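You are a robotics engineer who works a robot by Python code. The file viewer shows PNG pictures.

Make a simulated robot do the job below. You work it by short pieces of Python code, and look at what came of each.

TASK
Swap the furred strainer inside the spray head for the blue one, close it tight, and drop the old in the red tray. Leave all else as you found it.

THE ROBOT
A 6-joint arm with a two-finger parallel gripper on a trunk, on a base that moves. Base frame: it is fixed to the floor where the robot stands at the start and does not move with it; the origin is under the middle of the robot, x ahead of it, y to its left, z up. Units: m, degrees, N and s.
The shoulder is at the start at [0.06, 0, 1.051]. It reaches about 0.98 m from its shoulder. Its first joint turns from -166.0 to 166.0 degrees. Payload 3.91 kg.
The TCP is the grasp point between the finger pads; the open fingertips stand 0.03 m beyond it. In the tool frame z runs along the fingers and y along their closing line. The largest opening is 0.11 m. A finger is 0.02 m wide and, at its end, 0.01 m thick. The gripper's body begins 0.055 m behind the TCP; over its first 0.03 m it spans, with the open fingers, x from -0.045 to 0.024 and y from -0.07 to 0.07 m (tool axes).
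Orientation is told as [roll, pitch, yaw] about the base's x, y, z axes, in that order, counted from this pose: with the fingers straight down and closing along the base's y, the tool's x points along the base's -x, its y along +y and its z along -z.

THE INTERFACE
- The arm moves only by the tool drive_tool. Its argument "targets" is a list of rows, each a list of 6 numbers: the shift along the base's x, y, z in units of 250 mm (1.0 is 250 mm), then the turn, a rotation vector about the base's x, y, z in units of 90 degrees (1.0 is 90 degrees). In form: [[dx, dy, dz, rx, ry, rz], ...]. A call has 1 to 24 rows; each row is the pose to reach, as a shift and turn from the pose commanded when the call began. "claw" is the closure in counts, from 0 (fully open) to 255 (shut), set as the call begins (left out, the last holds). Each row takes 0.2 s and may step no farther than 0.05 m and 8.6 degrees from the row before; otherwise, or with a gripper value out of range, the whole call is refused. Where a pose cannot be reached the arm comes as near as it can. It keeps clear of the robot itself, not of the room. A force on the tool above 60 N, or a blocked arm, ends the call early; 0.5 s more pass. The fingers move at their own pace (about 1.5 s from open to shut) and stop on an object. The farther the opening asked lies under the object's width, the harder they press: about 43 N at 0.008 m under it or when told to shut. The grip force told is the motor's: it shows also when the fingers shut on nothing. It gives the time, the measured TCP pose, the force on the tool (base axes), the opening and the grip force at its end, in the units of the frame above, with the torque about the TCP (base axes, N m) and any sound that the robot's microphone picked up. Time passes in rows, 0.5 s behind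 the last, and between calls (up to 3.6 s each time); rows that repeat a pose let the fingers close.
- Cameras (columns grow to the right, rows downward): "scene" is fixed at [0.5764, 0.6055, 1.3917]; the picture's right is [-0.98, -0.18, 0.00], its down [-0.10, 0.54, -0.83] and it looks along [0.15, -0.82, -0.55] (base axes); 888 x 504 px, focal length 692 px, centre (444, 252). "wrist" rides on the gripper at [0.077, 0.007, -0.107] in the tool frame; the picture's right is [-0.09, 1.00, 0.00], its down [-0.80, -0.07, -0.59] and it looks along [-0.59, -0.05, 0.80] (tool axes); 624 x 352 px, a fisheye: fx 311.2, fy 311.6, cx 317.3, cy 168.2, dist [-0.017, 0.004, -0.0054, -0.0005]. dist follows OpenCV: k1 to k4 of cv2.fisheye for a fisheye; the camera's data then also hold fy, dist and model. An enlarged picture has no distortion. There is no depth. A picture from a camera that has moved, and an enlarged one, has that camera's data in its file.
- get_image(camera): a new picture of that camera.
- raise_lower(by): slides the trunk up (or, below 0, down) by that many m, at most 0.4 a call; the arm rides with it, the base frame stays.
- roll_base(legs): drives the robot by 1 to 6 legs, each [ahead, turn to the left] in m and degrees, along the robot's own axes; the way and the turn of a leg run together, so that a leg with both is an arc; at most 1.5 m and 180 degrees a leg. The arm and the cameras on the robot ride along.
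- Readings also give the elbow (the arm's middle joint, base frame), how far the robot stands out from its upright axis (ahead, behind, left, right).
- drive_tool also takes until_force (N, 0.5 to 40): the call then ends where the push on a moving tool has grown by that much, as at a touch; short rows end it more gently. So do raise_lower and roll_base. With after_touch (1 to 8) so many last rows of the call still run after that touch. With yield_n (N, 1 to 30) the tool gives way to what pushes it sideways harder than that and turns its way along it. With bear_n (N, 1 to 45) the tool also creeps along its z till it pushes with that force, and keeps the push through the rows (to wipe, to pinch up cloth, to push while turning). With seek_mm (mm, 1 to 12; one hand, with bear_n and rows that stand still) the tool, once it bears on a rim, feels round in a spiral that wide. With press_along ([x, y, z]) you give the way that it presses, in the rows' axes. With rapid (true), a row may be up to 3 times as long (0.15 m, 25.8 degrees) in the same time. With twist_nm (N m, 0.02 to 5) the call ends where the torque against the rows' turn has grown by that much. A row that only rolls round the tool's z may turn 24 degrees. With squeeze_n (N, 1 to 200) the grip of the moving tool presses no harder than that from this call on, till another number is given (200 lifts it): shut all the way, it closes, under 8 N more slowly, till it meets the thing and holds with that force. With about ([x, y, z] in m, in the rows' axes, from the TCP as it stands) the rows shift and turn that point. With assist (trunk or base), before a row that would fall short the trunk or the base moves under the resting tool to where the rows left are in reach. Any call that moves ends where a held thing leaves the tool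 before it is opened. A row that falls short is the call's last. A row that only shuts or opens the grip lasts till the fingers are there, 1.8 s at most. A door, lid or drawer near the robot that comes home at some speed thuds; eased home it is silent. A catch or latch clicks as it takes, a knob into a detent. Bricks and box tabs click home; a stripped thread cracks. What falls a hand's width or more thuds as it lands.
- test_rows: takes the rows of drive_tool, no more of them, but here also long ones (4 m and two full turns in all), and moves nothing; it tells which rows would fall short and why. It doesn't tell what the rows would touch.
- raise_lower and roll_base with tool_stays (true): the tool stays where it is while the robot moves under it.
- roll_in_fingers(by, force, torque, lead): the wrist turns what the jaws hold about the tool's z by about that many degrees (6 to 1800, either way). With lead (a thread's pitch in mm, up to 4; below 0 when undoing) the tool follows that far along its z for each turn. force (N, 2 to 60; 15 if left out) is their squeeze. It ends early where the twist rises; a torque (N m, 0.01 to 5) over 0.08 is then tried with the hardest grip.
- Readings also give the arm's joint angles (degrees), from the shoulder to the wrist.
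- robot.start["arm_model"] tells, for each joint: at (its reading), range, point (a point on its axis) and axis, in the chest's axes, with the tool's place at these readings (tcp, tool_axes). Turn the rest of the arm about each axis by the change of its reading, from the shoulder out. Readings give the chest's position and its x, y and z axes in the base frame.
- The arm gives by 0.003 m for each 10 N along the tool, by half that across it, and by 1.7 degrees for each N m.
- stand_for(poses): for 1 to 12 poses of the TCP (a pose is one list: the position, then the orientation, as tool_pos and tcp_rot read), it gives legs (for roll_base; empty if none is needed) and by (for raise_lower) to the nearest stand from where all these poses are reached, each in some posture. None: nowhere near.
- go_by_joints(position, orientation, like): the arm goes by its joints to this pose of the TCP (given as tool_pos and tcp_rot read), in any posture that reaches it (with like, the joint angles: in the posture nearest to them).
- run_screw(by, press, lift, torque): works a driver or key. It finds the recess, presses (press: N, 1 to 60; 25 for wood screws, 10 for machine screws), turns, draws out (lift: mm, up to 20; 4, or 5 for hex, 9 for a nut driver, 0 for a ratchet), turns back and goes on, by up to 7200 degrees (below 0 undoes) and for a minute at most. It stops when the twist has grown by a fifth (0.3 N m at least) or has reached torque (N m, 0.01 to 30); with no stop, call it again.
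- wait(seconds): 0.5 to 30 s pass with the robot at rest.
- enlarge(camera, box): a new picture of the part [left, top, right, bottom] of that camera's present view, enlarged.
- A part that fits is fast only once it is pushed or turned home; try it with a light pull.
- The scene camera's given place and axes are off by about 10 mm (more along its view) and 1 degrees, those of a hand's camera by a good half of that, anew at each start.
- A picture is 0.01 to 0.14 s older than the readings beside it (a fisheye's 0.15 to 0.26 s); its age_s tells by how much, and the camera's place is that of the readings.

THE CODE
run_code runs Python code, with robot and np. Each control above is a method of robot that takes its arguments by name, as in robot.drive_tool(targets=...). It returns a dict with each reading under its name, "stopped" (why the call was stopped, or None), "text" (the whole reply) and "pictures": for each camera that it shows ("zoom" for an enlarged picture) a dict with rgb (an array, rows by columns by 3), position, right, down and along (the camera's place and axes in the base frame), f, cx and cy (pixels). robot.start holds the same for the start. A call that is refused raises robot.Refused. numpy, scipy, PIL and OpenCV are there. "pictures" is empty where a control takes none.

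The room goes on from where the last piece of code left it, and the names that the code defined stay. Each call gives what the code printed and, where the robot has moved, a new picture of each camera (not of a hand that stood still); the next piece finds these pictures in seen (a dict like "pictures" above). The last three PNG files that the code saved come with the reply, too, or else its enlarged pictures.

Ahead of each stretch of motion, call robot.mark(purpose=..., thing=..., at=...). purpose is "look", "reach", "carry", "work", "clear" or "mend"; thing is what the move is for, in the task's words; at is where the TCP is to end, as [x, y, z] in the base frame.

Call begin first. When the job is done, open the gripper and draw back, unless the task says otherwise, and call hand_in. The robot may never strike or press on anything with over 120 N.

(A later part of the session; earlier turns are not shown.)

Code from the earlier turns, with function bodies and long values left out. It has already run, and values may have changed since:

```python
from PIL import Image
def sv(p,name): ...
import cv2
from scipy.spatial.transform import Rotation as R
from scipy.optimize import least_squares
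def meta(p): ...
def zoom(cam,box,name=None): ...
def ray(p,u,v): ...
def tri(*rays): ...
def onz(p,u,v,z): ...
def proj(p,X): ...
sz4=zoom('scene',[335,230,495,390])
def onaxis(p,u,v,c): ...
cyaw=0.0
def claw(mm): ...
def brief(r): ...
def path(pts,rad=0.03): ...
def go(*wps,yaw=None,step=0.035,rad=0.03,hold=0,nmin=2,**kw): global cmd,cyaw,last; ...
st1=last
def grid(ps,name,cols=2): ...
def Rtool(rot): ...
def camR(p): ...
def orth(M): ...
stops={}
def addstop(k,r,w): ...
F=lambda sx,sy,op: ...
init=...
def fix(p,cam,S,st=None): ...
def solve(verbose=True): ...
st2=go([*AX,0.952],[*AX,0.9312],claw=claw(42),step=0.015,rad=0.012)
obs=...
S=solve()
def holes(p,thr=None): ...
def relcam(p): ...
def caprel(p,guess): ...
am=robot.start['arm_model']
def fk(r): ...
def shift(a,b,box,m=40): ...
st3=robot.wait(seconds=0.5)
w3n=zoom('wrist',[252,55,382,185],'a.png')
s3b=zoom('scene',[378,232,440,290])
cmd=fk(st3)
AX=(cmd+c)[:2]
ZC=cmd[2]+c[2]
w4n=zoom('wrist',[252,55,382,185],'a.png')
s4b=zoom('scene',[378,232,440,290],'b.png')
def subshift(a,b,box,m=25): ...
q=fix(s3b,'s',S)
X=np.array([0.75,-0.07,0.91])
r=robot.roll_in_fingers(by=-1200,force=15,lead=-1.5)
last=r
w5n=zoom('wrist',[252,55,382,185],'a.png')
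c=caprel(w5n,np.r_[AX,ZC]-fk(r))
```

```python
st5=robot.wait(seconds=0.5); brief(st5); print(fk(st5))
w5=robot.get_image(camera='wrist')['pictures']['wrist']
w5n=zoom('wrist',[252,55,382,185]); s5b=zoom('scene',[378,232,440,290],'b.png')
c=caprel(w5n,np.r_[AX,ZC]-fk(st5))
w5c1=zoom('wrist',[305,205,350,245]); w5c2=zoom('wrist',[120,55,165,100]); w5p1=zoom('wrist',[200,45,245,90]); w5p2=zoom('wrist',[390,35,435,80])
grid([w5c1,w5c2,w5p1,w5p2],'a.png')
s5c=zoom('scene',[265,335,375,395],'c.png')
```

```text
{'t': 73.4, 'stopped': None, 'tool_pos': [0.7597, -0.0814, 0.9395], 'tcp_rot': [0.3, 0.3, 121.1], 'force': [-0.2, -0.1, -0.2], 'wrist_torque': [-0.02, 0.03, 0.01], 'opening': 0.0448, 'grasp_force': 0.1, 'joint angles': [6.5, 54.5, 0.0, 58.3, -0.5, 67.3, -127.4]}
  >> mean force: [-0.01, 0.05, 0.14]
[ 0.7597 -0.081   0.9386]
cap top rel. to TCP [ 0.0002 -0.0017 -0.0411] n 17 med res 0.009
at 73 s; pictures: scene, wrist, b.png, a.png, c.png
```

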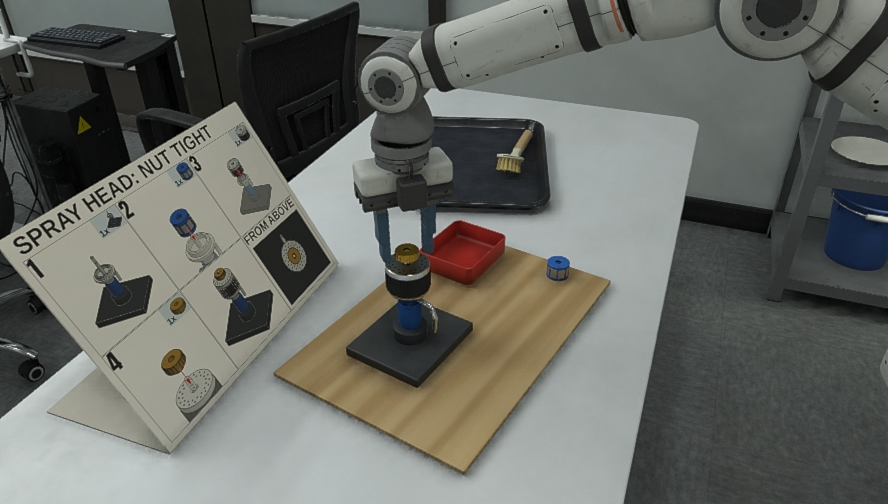

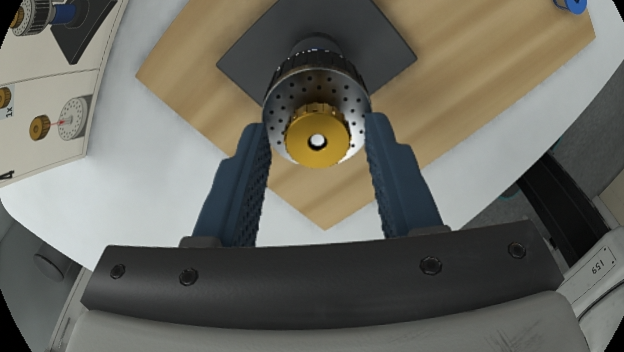

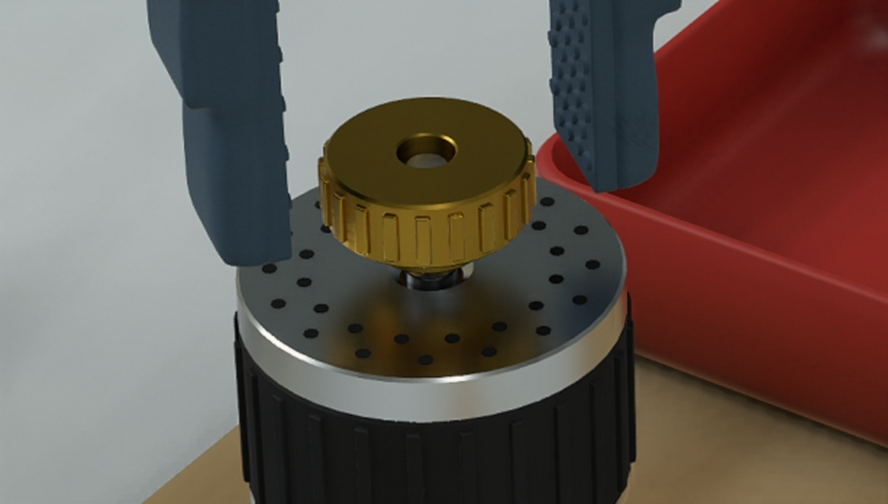

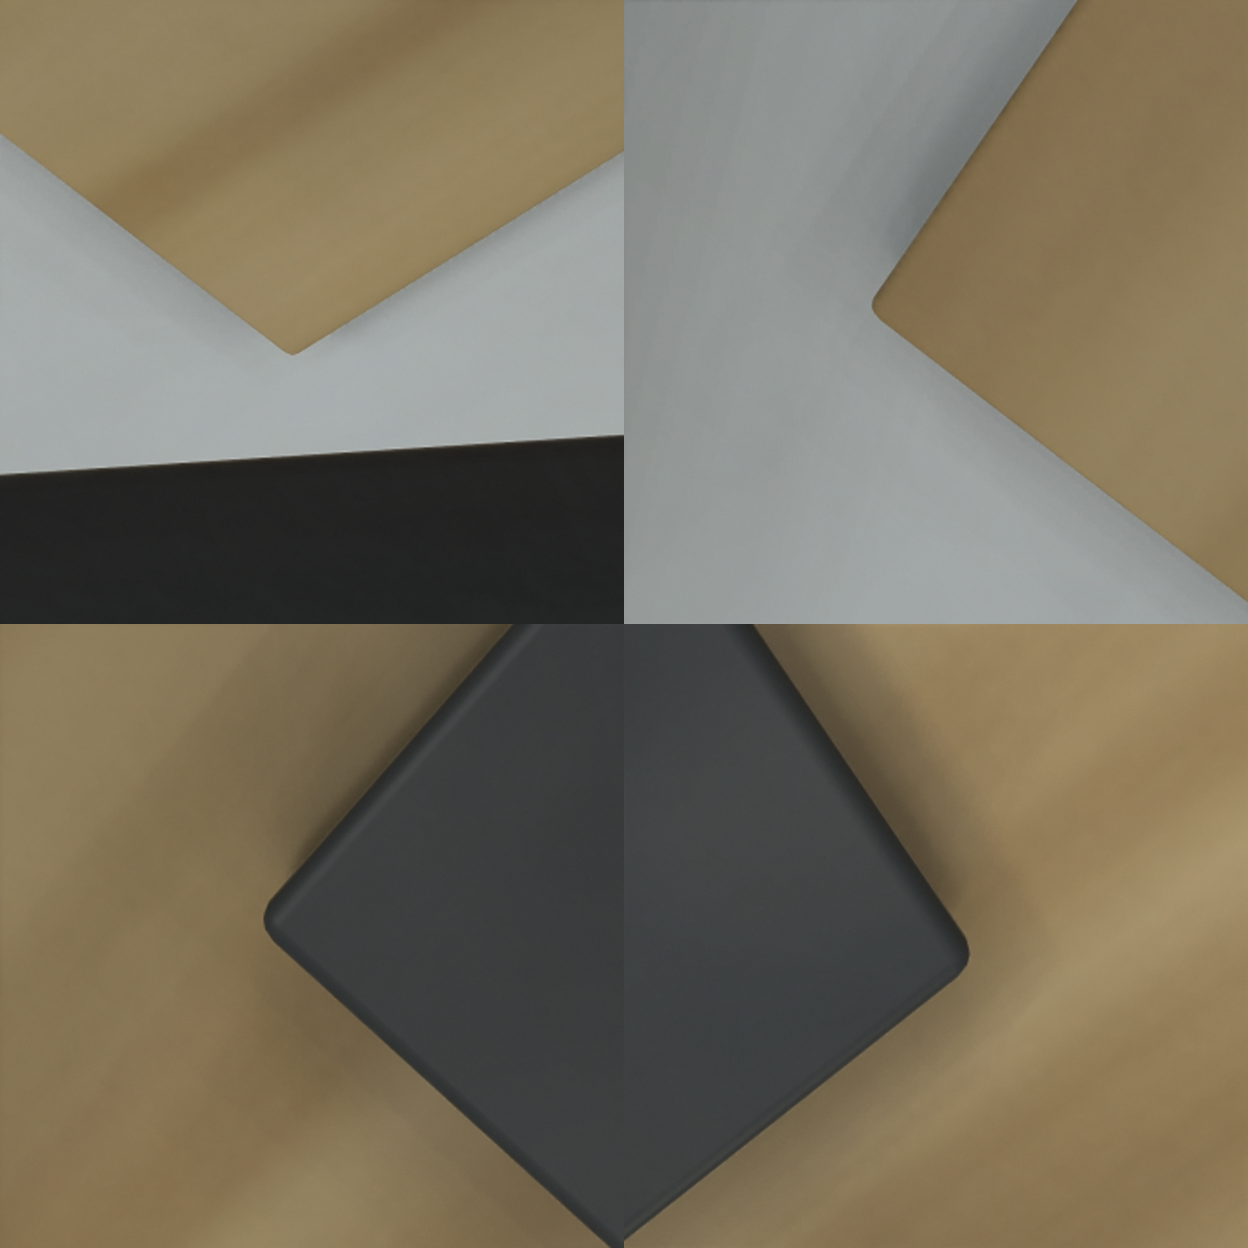

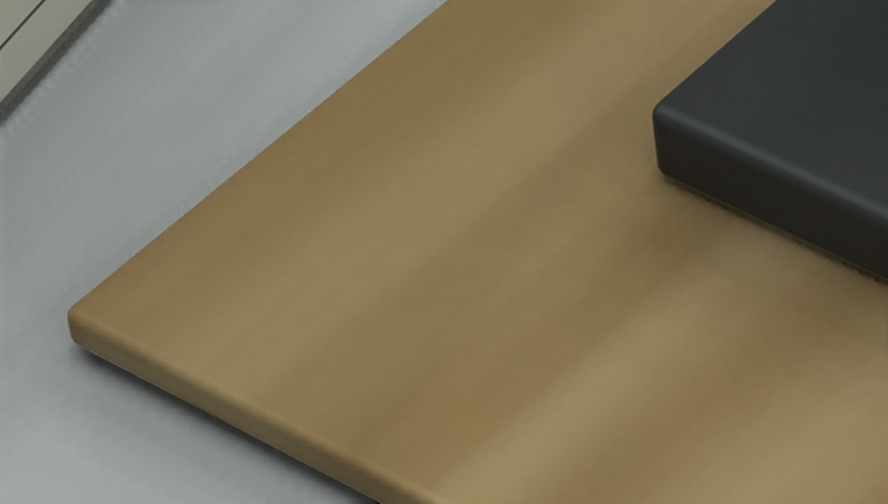

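```python
def fkR(r):
    q=np.array(r['joint angles'],float); M=np.array(am['tool_axes'],float).T
    for i in range(6,-1,-1):
        ax=np.array(am['axis'][i],float)
        if np.linalg.norm(ax)<0.5: continue
        M=R.from_rotvec(ax/np.linalg.norm(ax)*np.radians(q[i]-am['at'][i])).as_matrix()@M
    return orth(0.5*(np.array(r['chest axes']).T@M+Rtool(r['tcp_rot'])))
for k,r in ((0,robot.start),(1,st1),(2,st2),(3,st3),(5,st5)): stops[k]=(fk(r),fkR(r))
obs=[o for o in obs if not(o[0]=='s' and o[1]==1 and isinstance(o[4],tuple) and o[4][0]=='f')]
for st,p in ((3,w3n),(5,w5n)):
    q=relcam(p); c=caprel(p,np.r_[AX,ZC]-stops[st][0])
    for uv in holes(p):
        d=np.linalg.norm(onz(q,*uv,c[2])[:2]-c[:2])-S['ring'][3:5]
        if abs(d).min()<0.0001: obs.append(('w',st,p,tuple(uv),('h',int(abs(d).argmin())),.15))
obs+=[('w',3,w3n,(310.5,467),'stud',.15),('w',5,w5c1,(292,355),'c2',1),('w',5,w5c2,(871-624,306),'c3',1),('s',5,s5c,(67,314),'c3',1),
('w',5,w5p1,(263,919-624),'pL',.8),('s',5,s5c,(652,110),'pL',.8),('w',5,w5p2,(970-624,955-624),'pR',.8),('s',0,sz4,(627,293),'pR',.8),
('s',5,s5b,(594,192),F(-1,1,.0448),.4),('s',5,s5b,(291,261),F(-1,-1,.0448),.4)]
init.update(c3=[0.915,0.01,0.76],pL=[0.835,-0.04,0.776],pR=[0.675,-0.125,0.776])
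import inspect
sig={1:0.006,2:0.003}
class _D(dict): pass
_old=solve
def solve(verbose=True):
    V={k:np.array(S[k]) for k in('sr','st','wr','wt','fg','ring')}
    for k in stops: V['d%s'%k]=np.zeros(3)
    V.update({k:np.array(v,float) for k,v in init.items()})
    ks=list(V); ix=np.cumsum([0]+[len(V[k]) for k in ks]); un=lambda x:{k:x[ix[i]:ix[i+1]] for i,k in enumerate(ks)}
    def res(x,show=False,ang=True):
        S=un(x); out=[S['sr']/0.012,S['st']/0.015,S['wr']/0.008,S['wt']/0.005,(S['fg']-[0.01,0.0005,0.03])/[0.0005,0.0007,0.0003]]
        for k in stops: out.append(S['d%s'%k]/sig.get(k,0.0004))
        out.append([(S['c1'][2]-S['c2'][2])/0.001,(S['c3'][2]-S['c2'][2])/0.001]); out.append((S['stud'][:2]-S['nut'][:2])/0.0002); out.append((S['stud'][:2]-S['ring'][:2])/0.0004)
        for cam,st,p,uv,pt,sg in obs:
            q=fix(p,cam,S,st)
            if isinstance(pt,str): X=S[pt]
            elif pt[0]=='f': X=stops[st][0]+S['d%s'%st]+stops[st][1]@np.array([pt[1]*S['fg'][0],pt[2]*(pt[3]/2+S['fg'][1]),S['fg'][2]])
            else:
                g=S['ring']; Y=onz(q,*uv,g[2]); a=np.arctan2(Y[1]-g[1],Y[0]-g[0]); o=g[5]+pt[1]*np.pi/16
                if ang and st!=5: a=o+np.round((a-o)/(np.pi/8))*np.pi/8
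                X=np.array([g[0]+g[3+pt[1]]*np.cos(a),g[1]+g[3+pt[1]]*np.sin(a),g[2]])
            e=(proj(q,X)-uv)*((X-q['position'])@q['along'])/q['f']*1000
            if show and abs(e).max()>sg: print(cam,st,pt,e.round(2))
            out.append(e/sg)
        return np.concatenate(out)
    x=least_squares(lambda x:res(x,ang=False),np.concatenate([V[k] for k in ks]),x_scale=0.001).x
    o=least_squares(res,x,x_scale=0.001); S2=un(o.x); sd=un(np.sqrt(np.diag(np.linalg.pinv(o.jac.T@o.jac))))
    if verbose:
        res(o.x,True); print('cost',o.cost)
        for k in ks: print(k,S2[k],sd[k])
    return S2
S=solve()
for k in(3,5): print(k,stops[k][0]+S['d%d'%k],S['ring'][:3]-stops[k][0]-S['d%d'%k])
```

```text
cap top rel. to TCP [-0.0008  0.0001 -0.0327] n 14 med res 0.012
cap top rel. to TCP [ 0.0002 -0.0017 -0.0411] n 17 med res 0.009
s 5 ('f', -1, 1, 0.0448) [0.28 0.48]
cost 12.831878280020893
sr [-0.0006 -0.0076  0.0139] [0.0028 0.002  0.0023]
st [-0.0072  0.0268  0.0075] [0.0027 0.0015 0.0029]
wr [-0.0006  0.0049  0.0087] [0.0015 0.0019 0.0014]
wt [-0.0026  0.0004  0.0081] [0.0003 0.0003 0.0005]
fg [0.0097 0.0008 0.03  ] [0.0001 0.0001 0.0003]
ring [ 0.7593 -0.0819  0.8952  0.024   0.019  16.3027] [0.0003 0.0003 0.0005 0.0001 0.0001 0.0016]
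d0 [-0.0001  0.     -0.0001] [0.0004 0.0004 0.0004]
d1 [-0.0006 -0.0011  0.0005] [0.0003 0.0003 0.0005]
d2 [0.0003 0.0003 0.0029] [0.0003 0.0003 0.0004]
d3 [ 0.0001  0.0002 -0.0001] [0.0003 0.0003 0.0003]
d5 [-0.     -0.0002  0.0001] [0.0003 0.0003 0.0003]
blue [ 0.5677 -0.2831  0.7852] [0.0005 0.0006 0.0008]
c1 [ 0.484  -0.2855  0.758 ] [0.0009 0.001  0.0011]
c2 [0.6501 0.1212 0.7582] [0.0008 0.0009 0.001 ]
pF [0.7303 0.004  0.7742] [0.0007 0.0008 0.0013]
stud [ 0.7593 -0.0819  0.9133] [0.0003 0.0003 0.0005]
nut [ 0.7592 -0.0818  0.9108] [0.0003 0.0003 0.0005]
t1 [ 0.7002 -0.2264  0.7943] [0.0012 0.0032 0.0037]
c3 [0.9267 0.0083 0.758 ] [0.001  0.001  0.0011]
pL [ 0.8402 -0.0408  0.7736] [0.0007 0.0008 0.0012]
pR [ 0.6786 -0.124   0.7731] [0.0007 0.0007 0.0013]
3 [ 0.7588 -0.0819  0.9304] [ 0.0005 -0.     -0.0352]
5 [ 0.7597 -0.0812  0.9387] [-0.0004 -0.0007 -0.0434]
at 73 s; pictures: none, as the robot has not moved
```

```python
AX=S['ring'][:2].copy(); ZC=float(S['ring'][2]); ZB=0.758
def sync(r):
    global cmd,cR,cyaw
    cmd=fk(r); cR=fkR(r); cyaw=r['tcp_rot'][2]
def go(*wps,yaw=None,step=0.035,rad=0.03,hold=0,nmin=2,turn=(0,1),**kw):
    global cmd,cyaw,cR,last
    P=path([cmd]+list(wps),rad); s=np.r_[0,np.cumsum(np.linalg.norm(np.diff(P,axis=0),axis=1))]
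    Rg=cR if yaw is None else Rtool([0,0,yaw]); rv=R.from_matrix(Rg@cR.T).as_rotvec(degrees=True)
    n=int(min(24-hold,max(nmin,np.ceil(s[-1]*1.46/step),np.ceil(np.linalg.norm(rv)*1.46/8.3/(turn[1]-turn[0])))))
    t=np.arange(1,n+1)/n; k=0.0 if 'until_force' in kw else 0.8
    while True:
        e=(1-k)*t+k*(0.5-0.5*np.cos(np.pi*t)); er=np.clip((e-turn[0])/(turn[1]-turn[0]),0,1)
        if k<=0 or (np.diff(np.r_[0,e]).max()*s[-1]<0.049 and np.diff(np.r_[0,er]).max()*np.linalg.norm(rv)<8.5): break
        k-=0.1
    rows=[[float((np.interp(x*s[-1],s,P[:,j])-cmd[j])/0.25) for j in range(3)]+[float(v) for v in rv*y/90] for x,y in zip(e,er)]
    rows+= [rows[-1]]*hold
    r=robot.drive_tool(targets=rows,**kw)
    if r['stopped'] is None and not any(k in kw for k in('bear_n','yield_n')) and np.linalg.norm(fk(r)-P[-1])<0.004 and not ('until_force' in kw and 'touch' in r['text']):
        cmd=P[-1].copy(); cR=Rg; cyaw=cyaw if yaw is None else yaw
    else: sync(r)
    last=r; print('cmd',cmd,cyaw,'fk',fk(r)); brief(r); return r
sync(st5)
robot.mark(purpose='work',thing='nut of the spray head',at=[*AX,0.945])
go([*AX,0.9332],yaw=121.1,claw=claw(39))
r=robot.roll_in_fingers(by=-1800,force=15,lead=-1.25); last=r; brief(r); print(fk(r))
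w6n=zoom('wrist',[252,55,382,185],'a.png'); s6b=zoom('scene',[378,222,440,280],'b.png')
```

```text
cmd [ 0.7593 -0.0819  0.9332] 121.1 fk [ 0.7589 -0.0836  0.9342]
{'t': 74.2, 'stopped': None, 'tool_pos': [0.7584, -0.0829, 0.9345], 'tcp_rot': [-0.3, 0.1, 121.1], 'force': [0.2, 0.3, 0.5], 'wrist_torque': [0.01, 0.02, -0.01], 'opening': 0.0391, 'grasp_force': 0.0, 'joint angles': [6.9, 54.4, 0.0, 59.2, 0.2, 66.1, -128.0]}
  >> joints allow a turn about the tool's z of: [300.0, -40.0]
{'t': 86.4, 'stopped': 'it has come off its thread and is still held', 'tool_pos': [0.7585, -0.0812, 0.9394], 'tcp_rot': [-0.1, -0.2, 141.2], 'force': [-1.1, 0.1, -0.8], 'wrist_torque': [0.02, 0.05, 0.01], 'opening': 0.0289, 'grasp_force': 13.1, 'joint angles': [6.8, 54.4, 0.0, 58.5, 0.3, 67.3, -148.1]}
  >> fingers rolled: -200.0
  >> strokes: 2
  >> stopped: it has come off its thread and is still held
[ 0.7587 -0.082   0.9385]
at 86 s; pictures: scene, wrist, a.png, b.png
```

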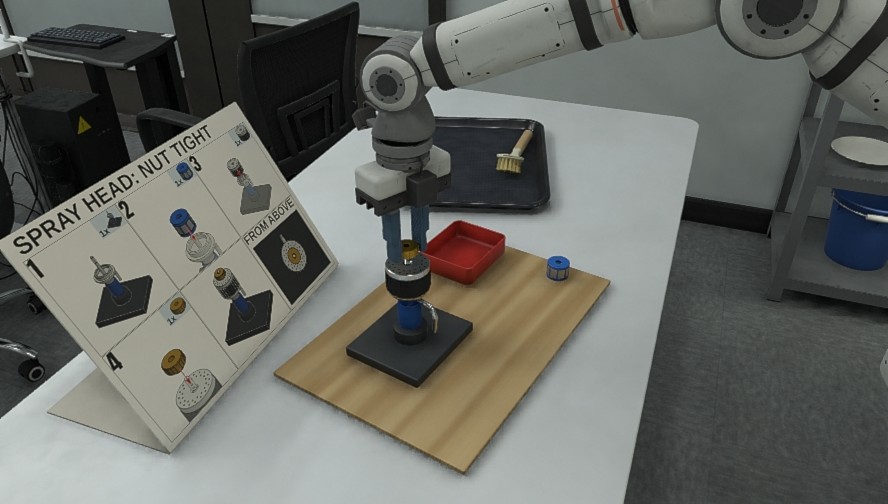

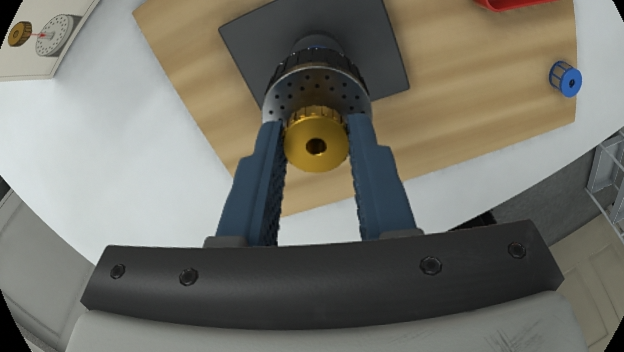

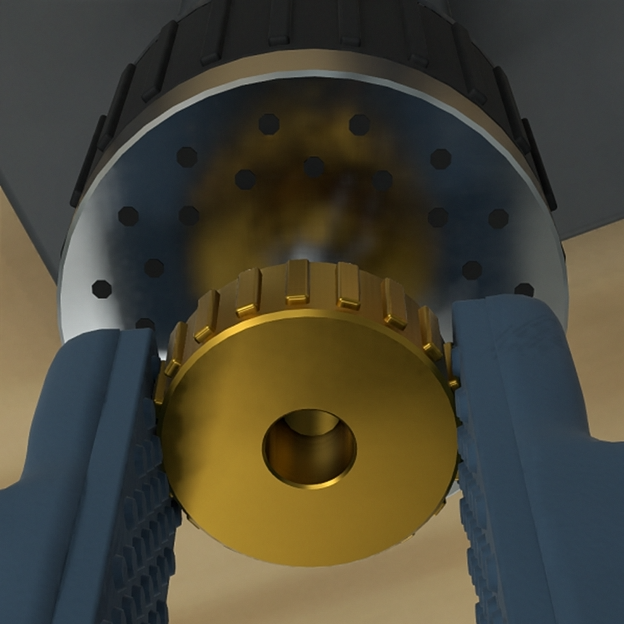

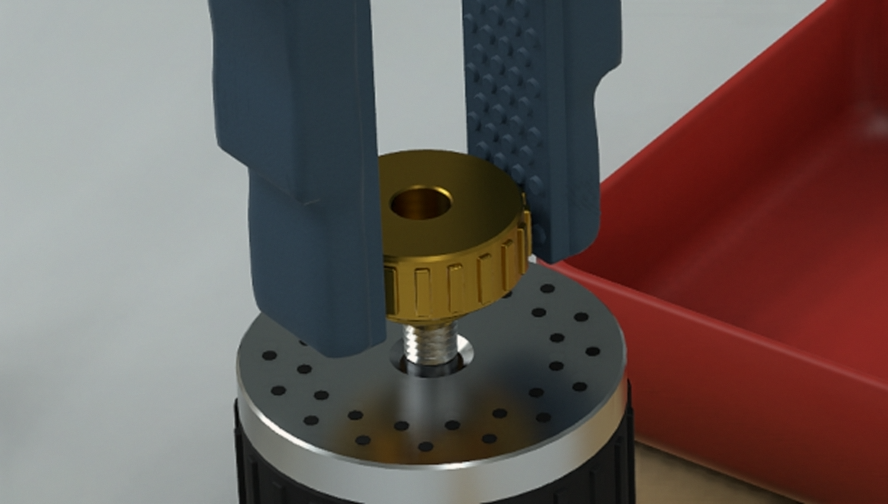

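```python
sync(last)
NP=np.array([0.640,-0.035])
robot.mark(purpose='carry',thing='nut of the spray head',at=[*NP,0.794])
go([cmd[0],cmd[1],0.975],[NP[0]+0.005,NP[1],0.965],[*NP,0.802],yaw=0,rad=0.04,turn=(0.05,0.92))
if last['stopped'] is None:
    go([*NP,0.790],step=0.004,until_force=2.5)
zoom('wrist',[252,55,382,185],'a.png'); zoom('scene',[440,310,540,390],'b.png'); s7=zoom('scene',[378,232,440,290],'c.png')
```

```text
cmd [ 0.64  -0.035  0.802] 0 fk [ 0.6403 -0.0334  0.8017]
{'t': 91.7, 'stopped': None, 'tool_pos': [0.6403, -0.0334, 0.8024], 'tcp_rot': [0.0, -0.2, 0.3], 'force': [0.3, 0.0, -0.6], 'wrist_torque': [-0.03, 0.06, 0.02], 'opening': 0.0283, 'grasp_force': 40.5, 'joint angles': [3.3, 49.5, 0.0, 94.0, -0.1, 36.3, -3.4]}
  >> joints allow a turn about the tool's z of: [170.0, -170.0]
cmd [ 0.64   -0.0333  0.7931] 0.3 fk [ 0.64   -0.0333  0.7931]
{'t': 93.3, 'stopped': "stopped in row 5: the force on the tool changed by as much as was asked; the commanded pose now lies on the row's line, as far along as the tool got", 'tool_pos': [0.6389, -0.0324, 0.7924], 'tcp_rot': [0.0, -0.2, 0.3], 'force': [-0.8, 0.0, 1.1], 'wrist_torque': [0.0, 0.05, 0.01], 'opening': 0.0282, 'grasp_force': 40.4, 'joint angles': [3.3, 50.4, 0.0, 93.9, -0.1, 35.5, -3.5]}
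  >> joints allow a turn about the tool's z of: [170.0, -170.0]
  >> stopped in row 5: the force on the tool changed by as much as was asked; the commanded pose now lies on the row's line, as far along as the tool got
at 93 s; pictures: scene, wrist, a.png, b.png, c.png
```

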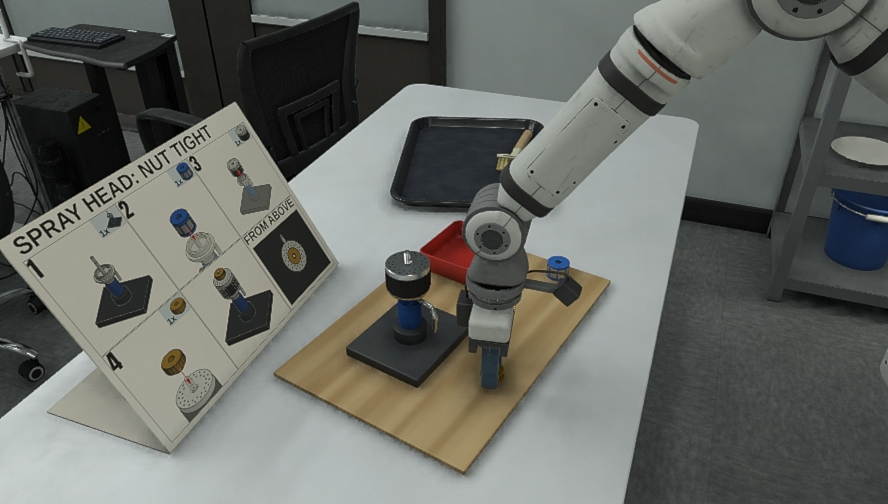

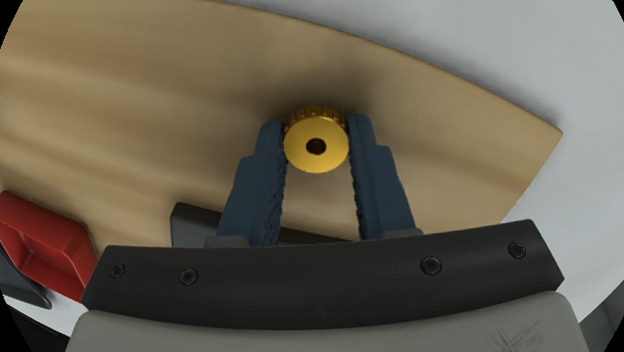

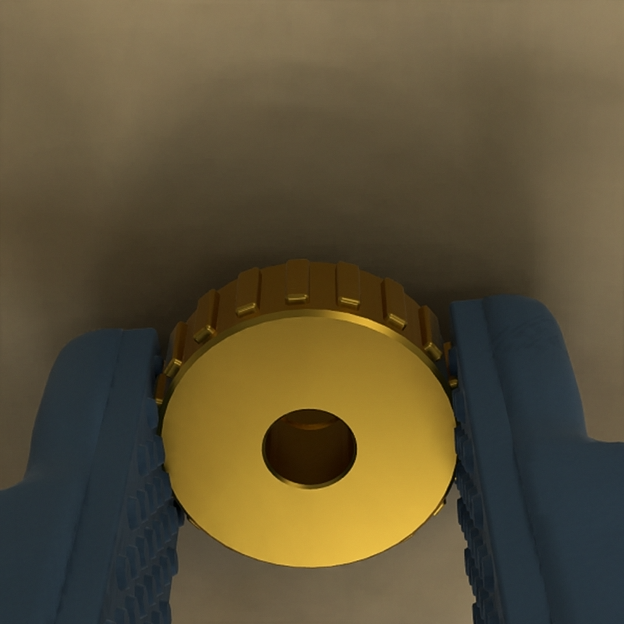

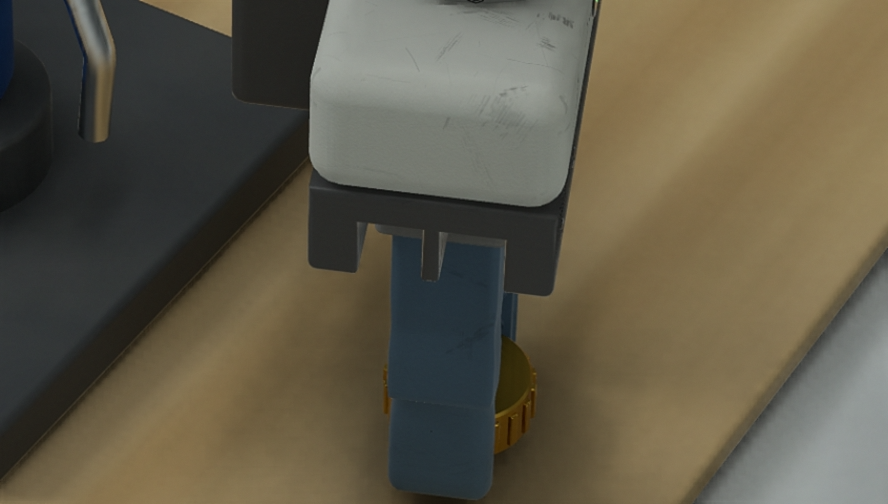

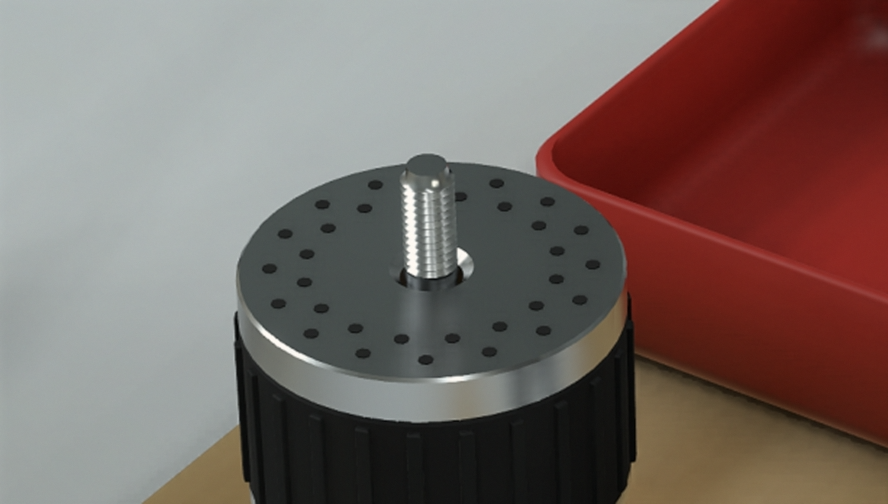

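```python
NUTPOSE=cmd.copy()
robot.mark(purpose='clear',thing='nut of the spray head',at=[cmd[0],cmd[1],0.83])
r=robot.drive_tool(targets=[[0,0,0,0,0,0]],claw=claw(42)); brief(r)
robot.mark(purpose='reach',thing='cap of the spray head',at=[*AX,0.898])
go([cmd[0],cmd[1],0.965],[*AX,0.965],[*AX,0.898],yaw=0,rad=0.035,claw=claw(78),step=0.04)
r=robot.wait(seconds=0.5); print(fk(r))
w8=zoom('wrist',[222,60,412,250],'a.png'); c=caprel(w8,np.r_[AX,ZC]-fk(r)); print(fk(r)+c)
s8=zoom('scene',[465,345,525,395],'b.png'); zoom('scene',[365,235,455,315],'c.png');
```

```text
{'t': 93.9, 'stopped': None, 'tool_pos': [0.639, -0.0324, 0.7921], 'tcp_rot': [-0.1, -0.2, 0.3], 'force': [-0.5, 0.1, -0.3], 'wrist_torque': [0.01, -0.02, -0.02], 'opening': 0.0413, 'grasp_force': 0.0, 'joint angles': [3.3, 50.5, 0.0, 93.9, -0.1, 35.5, -3.5]}
  >> mean force: [-0.12, 0.05, 0.52]
  >> joints allow a turn about the tool's z of: [170.0, -170.0]
cmd [ 0.7593 -0.0819  0.898 ] 0 fk [ 0.7596 -0.0812  0.8999]
{'t': 97.0, 'stopped': None, 'tool_pos': [0.7578, -0.0826, 0.9002], 'tcp_rot': [-0.2, 0.5, -0.2], 'force': [0.9, 0.9, 0.3], 'wrist_torque': [0.02, 0.01, 0.02], 'opening': 0.0782, 'grasp_force': 0.1, 'joint angles': [6.6, 57.1, 0.0, 59.4, -0.2, 63.9, -6.3]}
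  >> joints allow a turn about the tool's z of: [170.0, -160.0]
[ 0.7595 -0.0812  0.8992]
cap top rel. to TCP [-0.0003 -0.0004 -0.0042] n 29 med res 0.011
[ 0.7592 -0.0816  0.895 ]
at 97 s; pictures: scene, wrist, a.png, b.png, c.png
```

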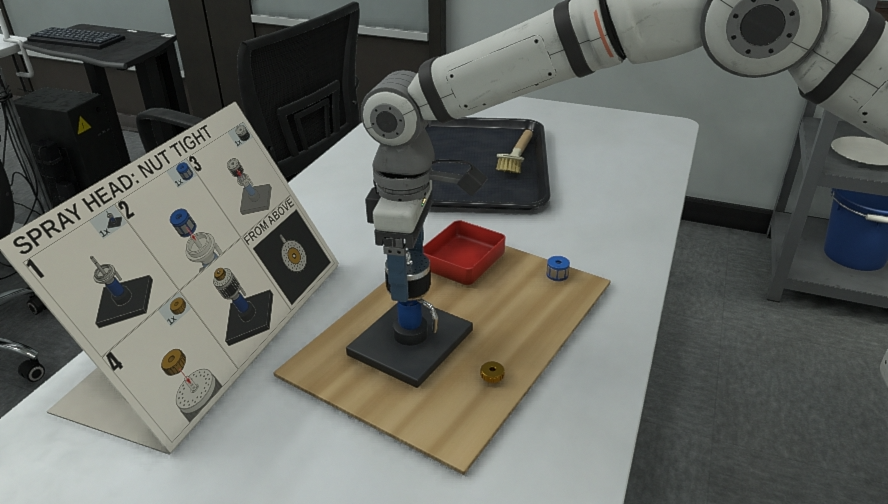

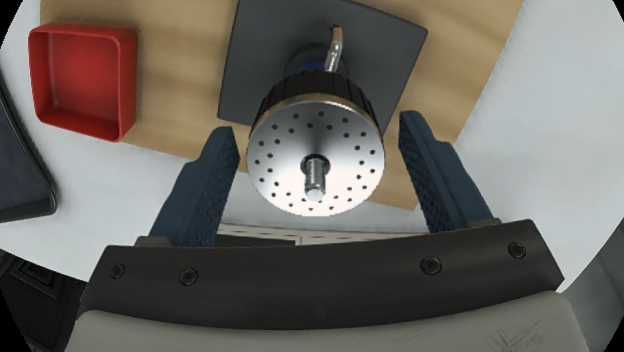

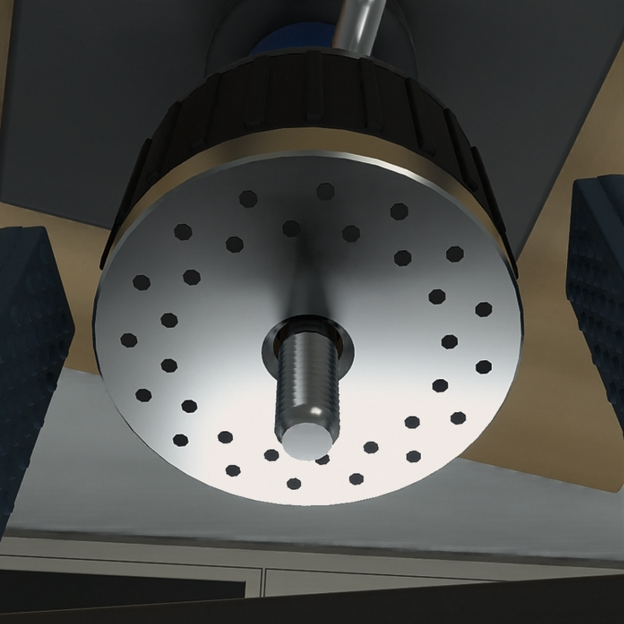

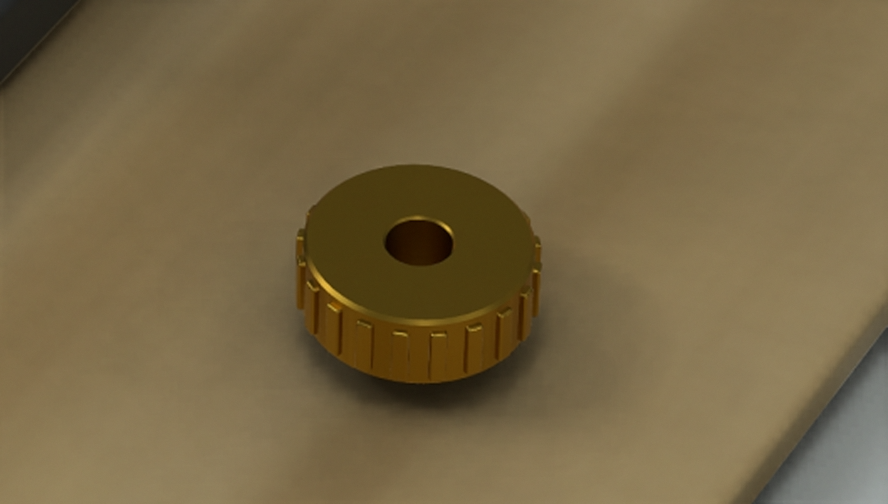

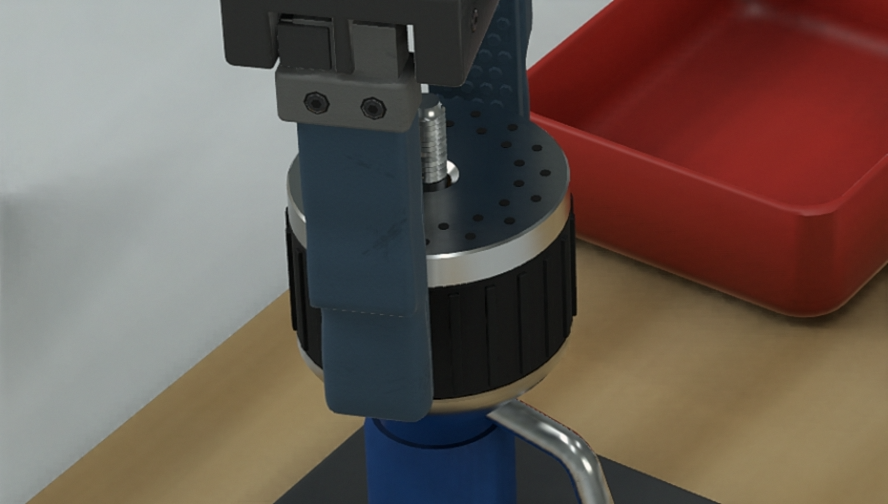

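```python
CAPSEAT=fk(r).copy(); s_seat=zoom('scene',[365,235,455,315])
robot.mark(purpose='reach',thing='cap of the spray head',at=list(cmd))
r=robot.drive_tool(targets=[[0,0,0,0,0,0]],claw=255,squeeze_n=20); brief(r)
robot.mark(purpose='carry',thing='cap of the spray head',at=[*AX,0.972])
r=go([*AX,0.972],step=0.02,until_force=10)
w9=zoom('wrist',[222,60,412,250],'a.png'); c=caprel(w9,[0,0,-0.004]); s9=zoom('scene',[355,200,465,320],'b.png')
```

```text
{'t': 99.1, 'stopped': None, 'tool_pos': [0.7581, -0.0827, 0.9001], 'tcp_rot': [-0.1, 0.2, -0.3], 'force': [0.1, -0.4, 1.2], 'wrist_torque': [-0.01, 0.02, 0.01], 'opening': 0.0573, 'grasp_force': 16.9, 'joint angles': [6.6, 57.1, 0.0, 59.5, -0.1, 63.7, -6.4]}
  >> mean force: [0.06, -0.09, 0.3]
  >> joints allow a turn about the tool's z of: [170.0, -160.0]
cmd [ 0.7593 -0.0819  0.972 ] 0 fk [ 0.7581 -0.0832  0.9742]
{'t': 102.6, 'stopped': None, 'tool_pos': [0.7561, -0.0835, 0.9745], 'tcp_rot': [0.0, 0.4, -0.2], 'force': [0.5, -0.3, -0.3], 'wrist_torque': [0.02, 0.01, 0.0], 'opening': 0.0573, 'grasp_force': 20.8, 'joint angles': [6.8, 52.5, 0.0, 56.5, -0.1, 71.3, -6.5]}
  >> joints allow a turn about the tool's z of: [180.0, -160.0]
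cap top rel. to TCP [-0.0004 -0.     -0.0039] n 31 med res 0.015
at 103 s; pictures: scene, wrist, a.png, b.png
```

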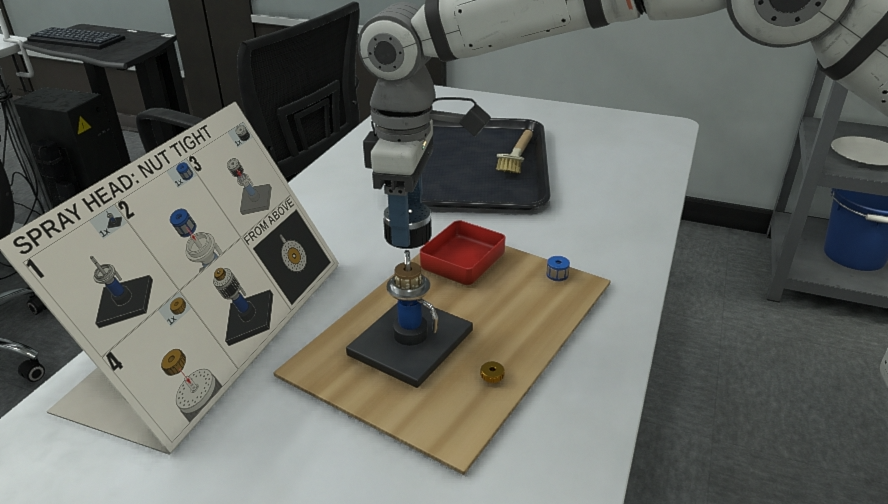

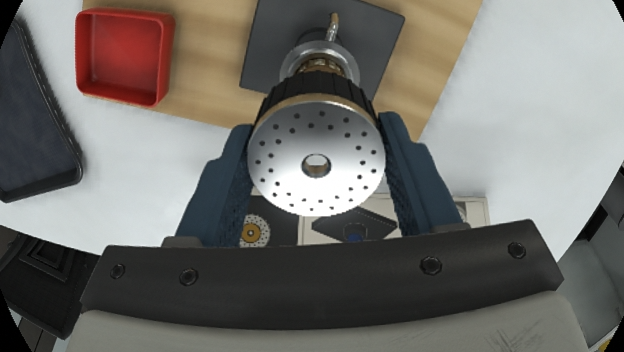

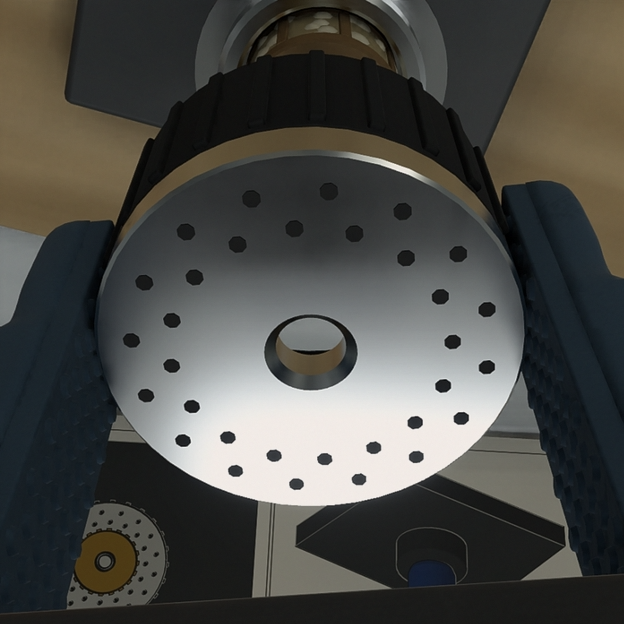

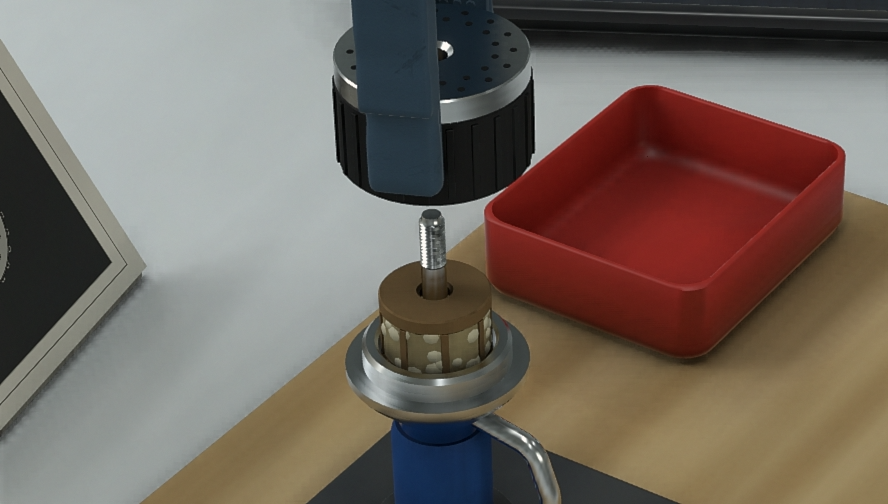

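```python
s9b=zoom('scene',[380,245,438,305],'a.png'); q=fix(s9,'s',S)
for nm,uv in dict(stud=(431,214),strtop=(435,290),collar=(437,346),flange=(438,361)).items(): print(nm,onaxis(q,*uv,AX))
def draw(p,q,circles,name):
    im=p['rgb'].copy()
    for (X,rr,col) in circles:
        a=np.linspace(0,2*np.pi,61); P=np.array(X)+np.stack([rr*np.cos(a),rr*np.sin(a),0*a],1)
        for u,v in proj(q,P): cv2.circle(im,(int(round(u*8)),int(round(v*8))),8,col,-1,cv2.LINE_AA,3)
    Image.fromarray(im).save(name)
draw(s9b,fix(s9b,'s',S),[([*AX,0.8845],0.0178,(0,255,0)),([*AX,0.8625],0.0235,(255,0,0)),([*AX,0.856],0.029,(0,255,255))],'b.png')
```

```text
stud [ 0.7595 -0.0818  0.9133]
strtop [ 0.7593 -0.0819  0.8852]
collar [ 0.7594 -0.0819  0.8638]
flange [ 0.7593 -0.0819  0.858 ]
at 103 s; pictures: a.png, b.png
```

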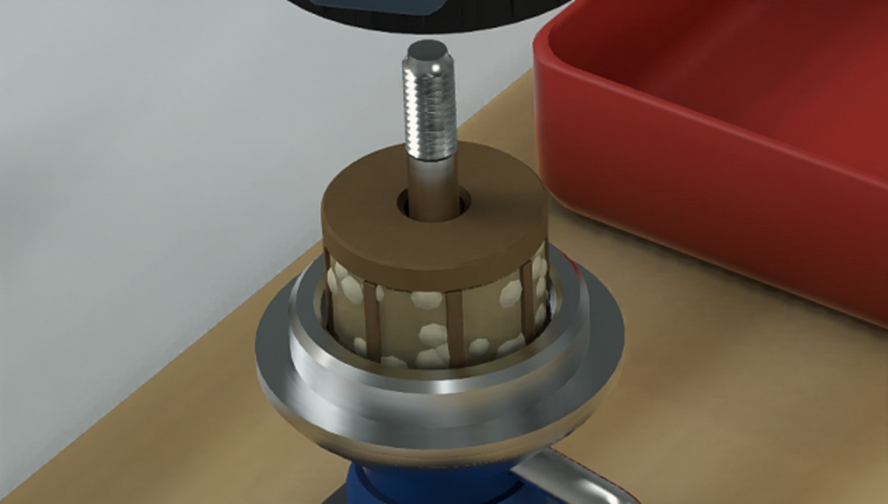

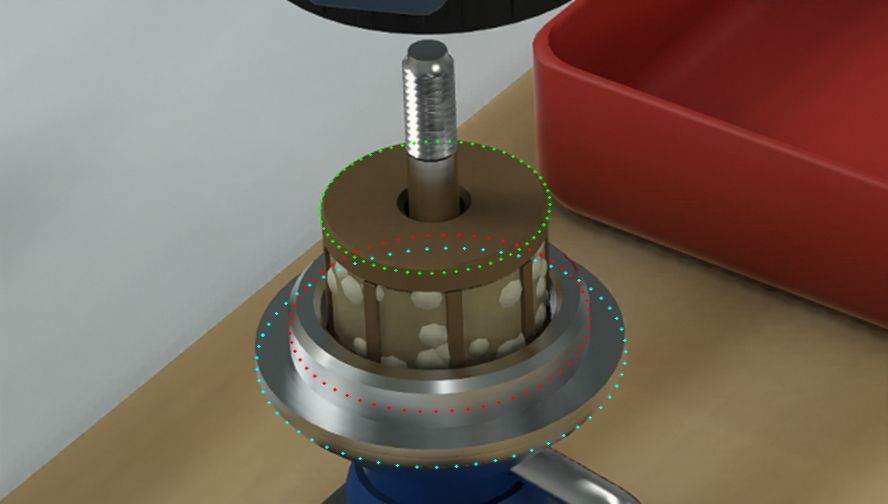

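```python
CP=np.array([0.612,-0.145])
cmd=0.5*(cmd+fk(last)); cR=fkR(last)
robot.mark(purpose='carry',thing='cap of the spray head',at=[*CP,0.798])
go([CP[0]+0.01,CP[1],0.965],[*CP,0.805],yaw=0,rad=0.07,step=0.04)
if last['stopped'] is None:
    go([*CP,0.792],step=0.004,until_force=2.5)
w10=zoom('wrist',[222,60,412,250],'a.png'); c=caprel(w10,[0,0,-0.004])
```

```text
cmd [ 0.612 -0.145  0.805] 0 fk [ 0.6136 -0.1459  0.804 ]
{'t': 105.2, 'stopped': None, 'tool_pos': [0.6114, -0.1461, 0.8047], 'tcp_rot': [0.0, 0.0, -0.2], 'force': [0.4, 0.2, -0.5], 'wrist_torque': [-0.03, -0.01, 0.0], 'opening': 0.0573, 'grasp_force': 20.8, 'joint angles': [14.8, 48.5, 0.0, 95.8, -0.1, 35.7, -14.5]}
  >> joints allow a turn about the tool's z of: [180.0, -150.0]
cmd [ 0.6128 -0.1446  0.7996] -0.2 fk [ 0.6128 -0.1446  0.7996]
{'t': 106.5, 'stopped': "stopped in row 4: the force on the tool changed by as much as was asked; the commanded pose now lies on the row's line, as far along as the tool got", 'tool_pos': [0.612, -0.1448, 0.8001], 'tcp_rot': [0.1, 0.1, -0.2], 'force': [0.3, 0.4, 0.6], 'wrist_torque': [0.02, 0.03, 0.05], 'opening': 0.0573, 'grasp_force': 21.3, 'joint angles': [14.7, 48.9, 0.0, 95.9, -0.1, 35.3, -14.4]}
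  >> joints allow a turn about the tool's z of: [180.0, -150.0]
  >> stopped in row 4: the force on the tool changed by as much as was asked; the commanded pose now lies on the row's line, as far along as the tool got
cap top rel. to TCP [-0.0004 -0.     -0.0039] n 29 med res 0.012
at 107 s; pictures: scene, wrist, a.png
```

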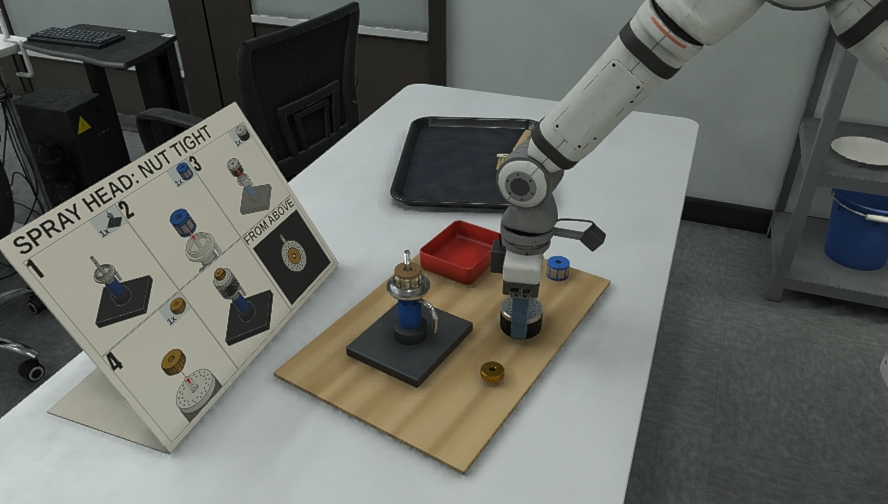

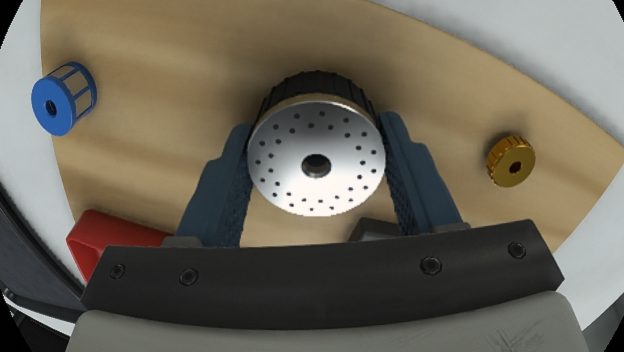

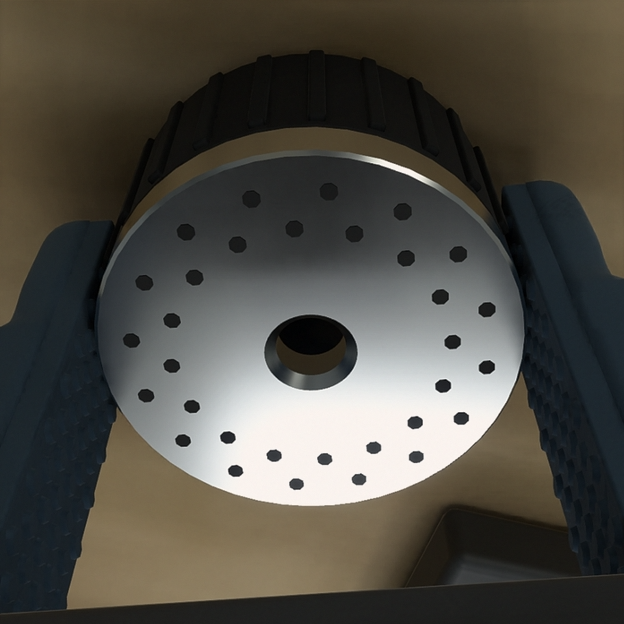

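```python
CAPPOSE=cmd.copy()
robot.mark(purpose='clear',thing='cap of the spray head',at=[cmd[0],cmd[1],0.85])
r=robot.drive_tool(targets=[[0,0,0,0,0,0]],claw=claw(70)); brief(r)
robot.mark(purpose='reach',thing='furred strainer',at=[*AX,0.9005])
go([cmd[0],cmd[1],0.962],[*AX,0.962],[*AX,0.9005],yaw=0,rad=0.035,step=0.04)
r=robot.wait(seconds=0.5); print(fk(r)); st11=r
w11=zoom('wrist',[242,60,392,210],'a.png'); s11=zoom('scene',[365,235,455,315],'c.png')
def wcam(p,r): return fix(p,'w',S,(fk(r),fkR(r)))
draw(w11,wcam(w11,r),[([*AX,0.885],0.0175,(0,255,0)),([*AX,0.9133],0.003,(255,0,0))],'a.png')
```

```text
{'t': 107.1, 'stopped': None, 'tool_pos': [0.6124, -0.1459, 0.7986], 'tcp_rot': [0.0, -0.3, 0.3], 'force': [0.2, 0.3, 0.2], 'wrist_torque': [0.01, -0.02, -0.02], 'opening': 0.0703, 'grasp_force': 0.0, 'joint angles': [14.8, 48.9, 0.0, 96.0, 0.2, 34.8, -15.2]}
  >> mean force: [0.07, -0.18, 0.32]
  >> joints allow a turn about the tool's z of: [180.0, -150.0]
cmd [ 0.7593 -0.0819  0.9005] 0 fk [ 0.7586 -0.0801  0.9006]
{'t': 110.5, 'stopped': None, 'tool_pos': [0.7589, -0.0809, 0.9007], 'tcp_rot': [0.0, -0.3, 0.3], 'force': [0.2, 0.1, -0.2], 'wrist_torque': [0.03, 0.01, -0.04], 'opening': 0.0703, 'grasp_force': 0.1, 'joint angles': [6.6, 56.4, 0.0, 60.7, 0.1, 62.6, -7.0]}
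  >> joints allow a turn about the tool's z of: [180.0, -160.0]
[ 0.7586 -0.0801  0.9005]
at 111 s; pictures: scene, wrist, c.png, a.png
```

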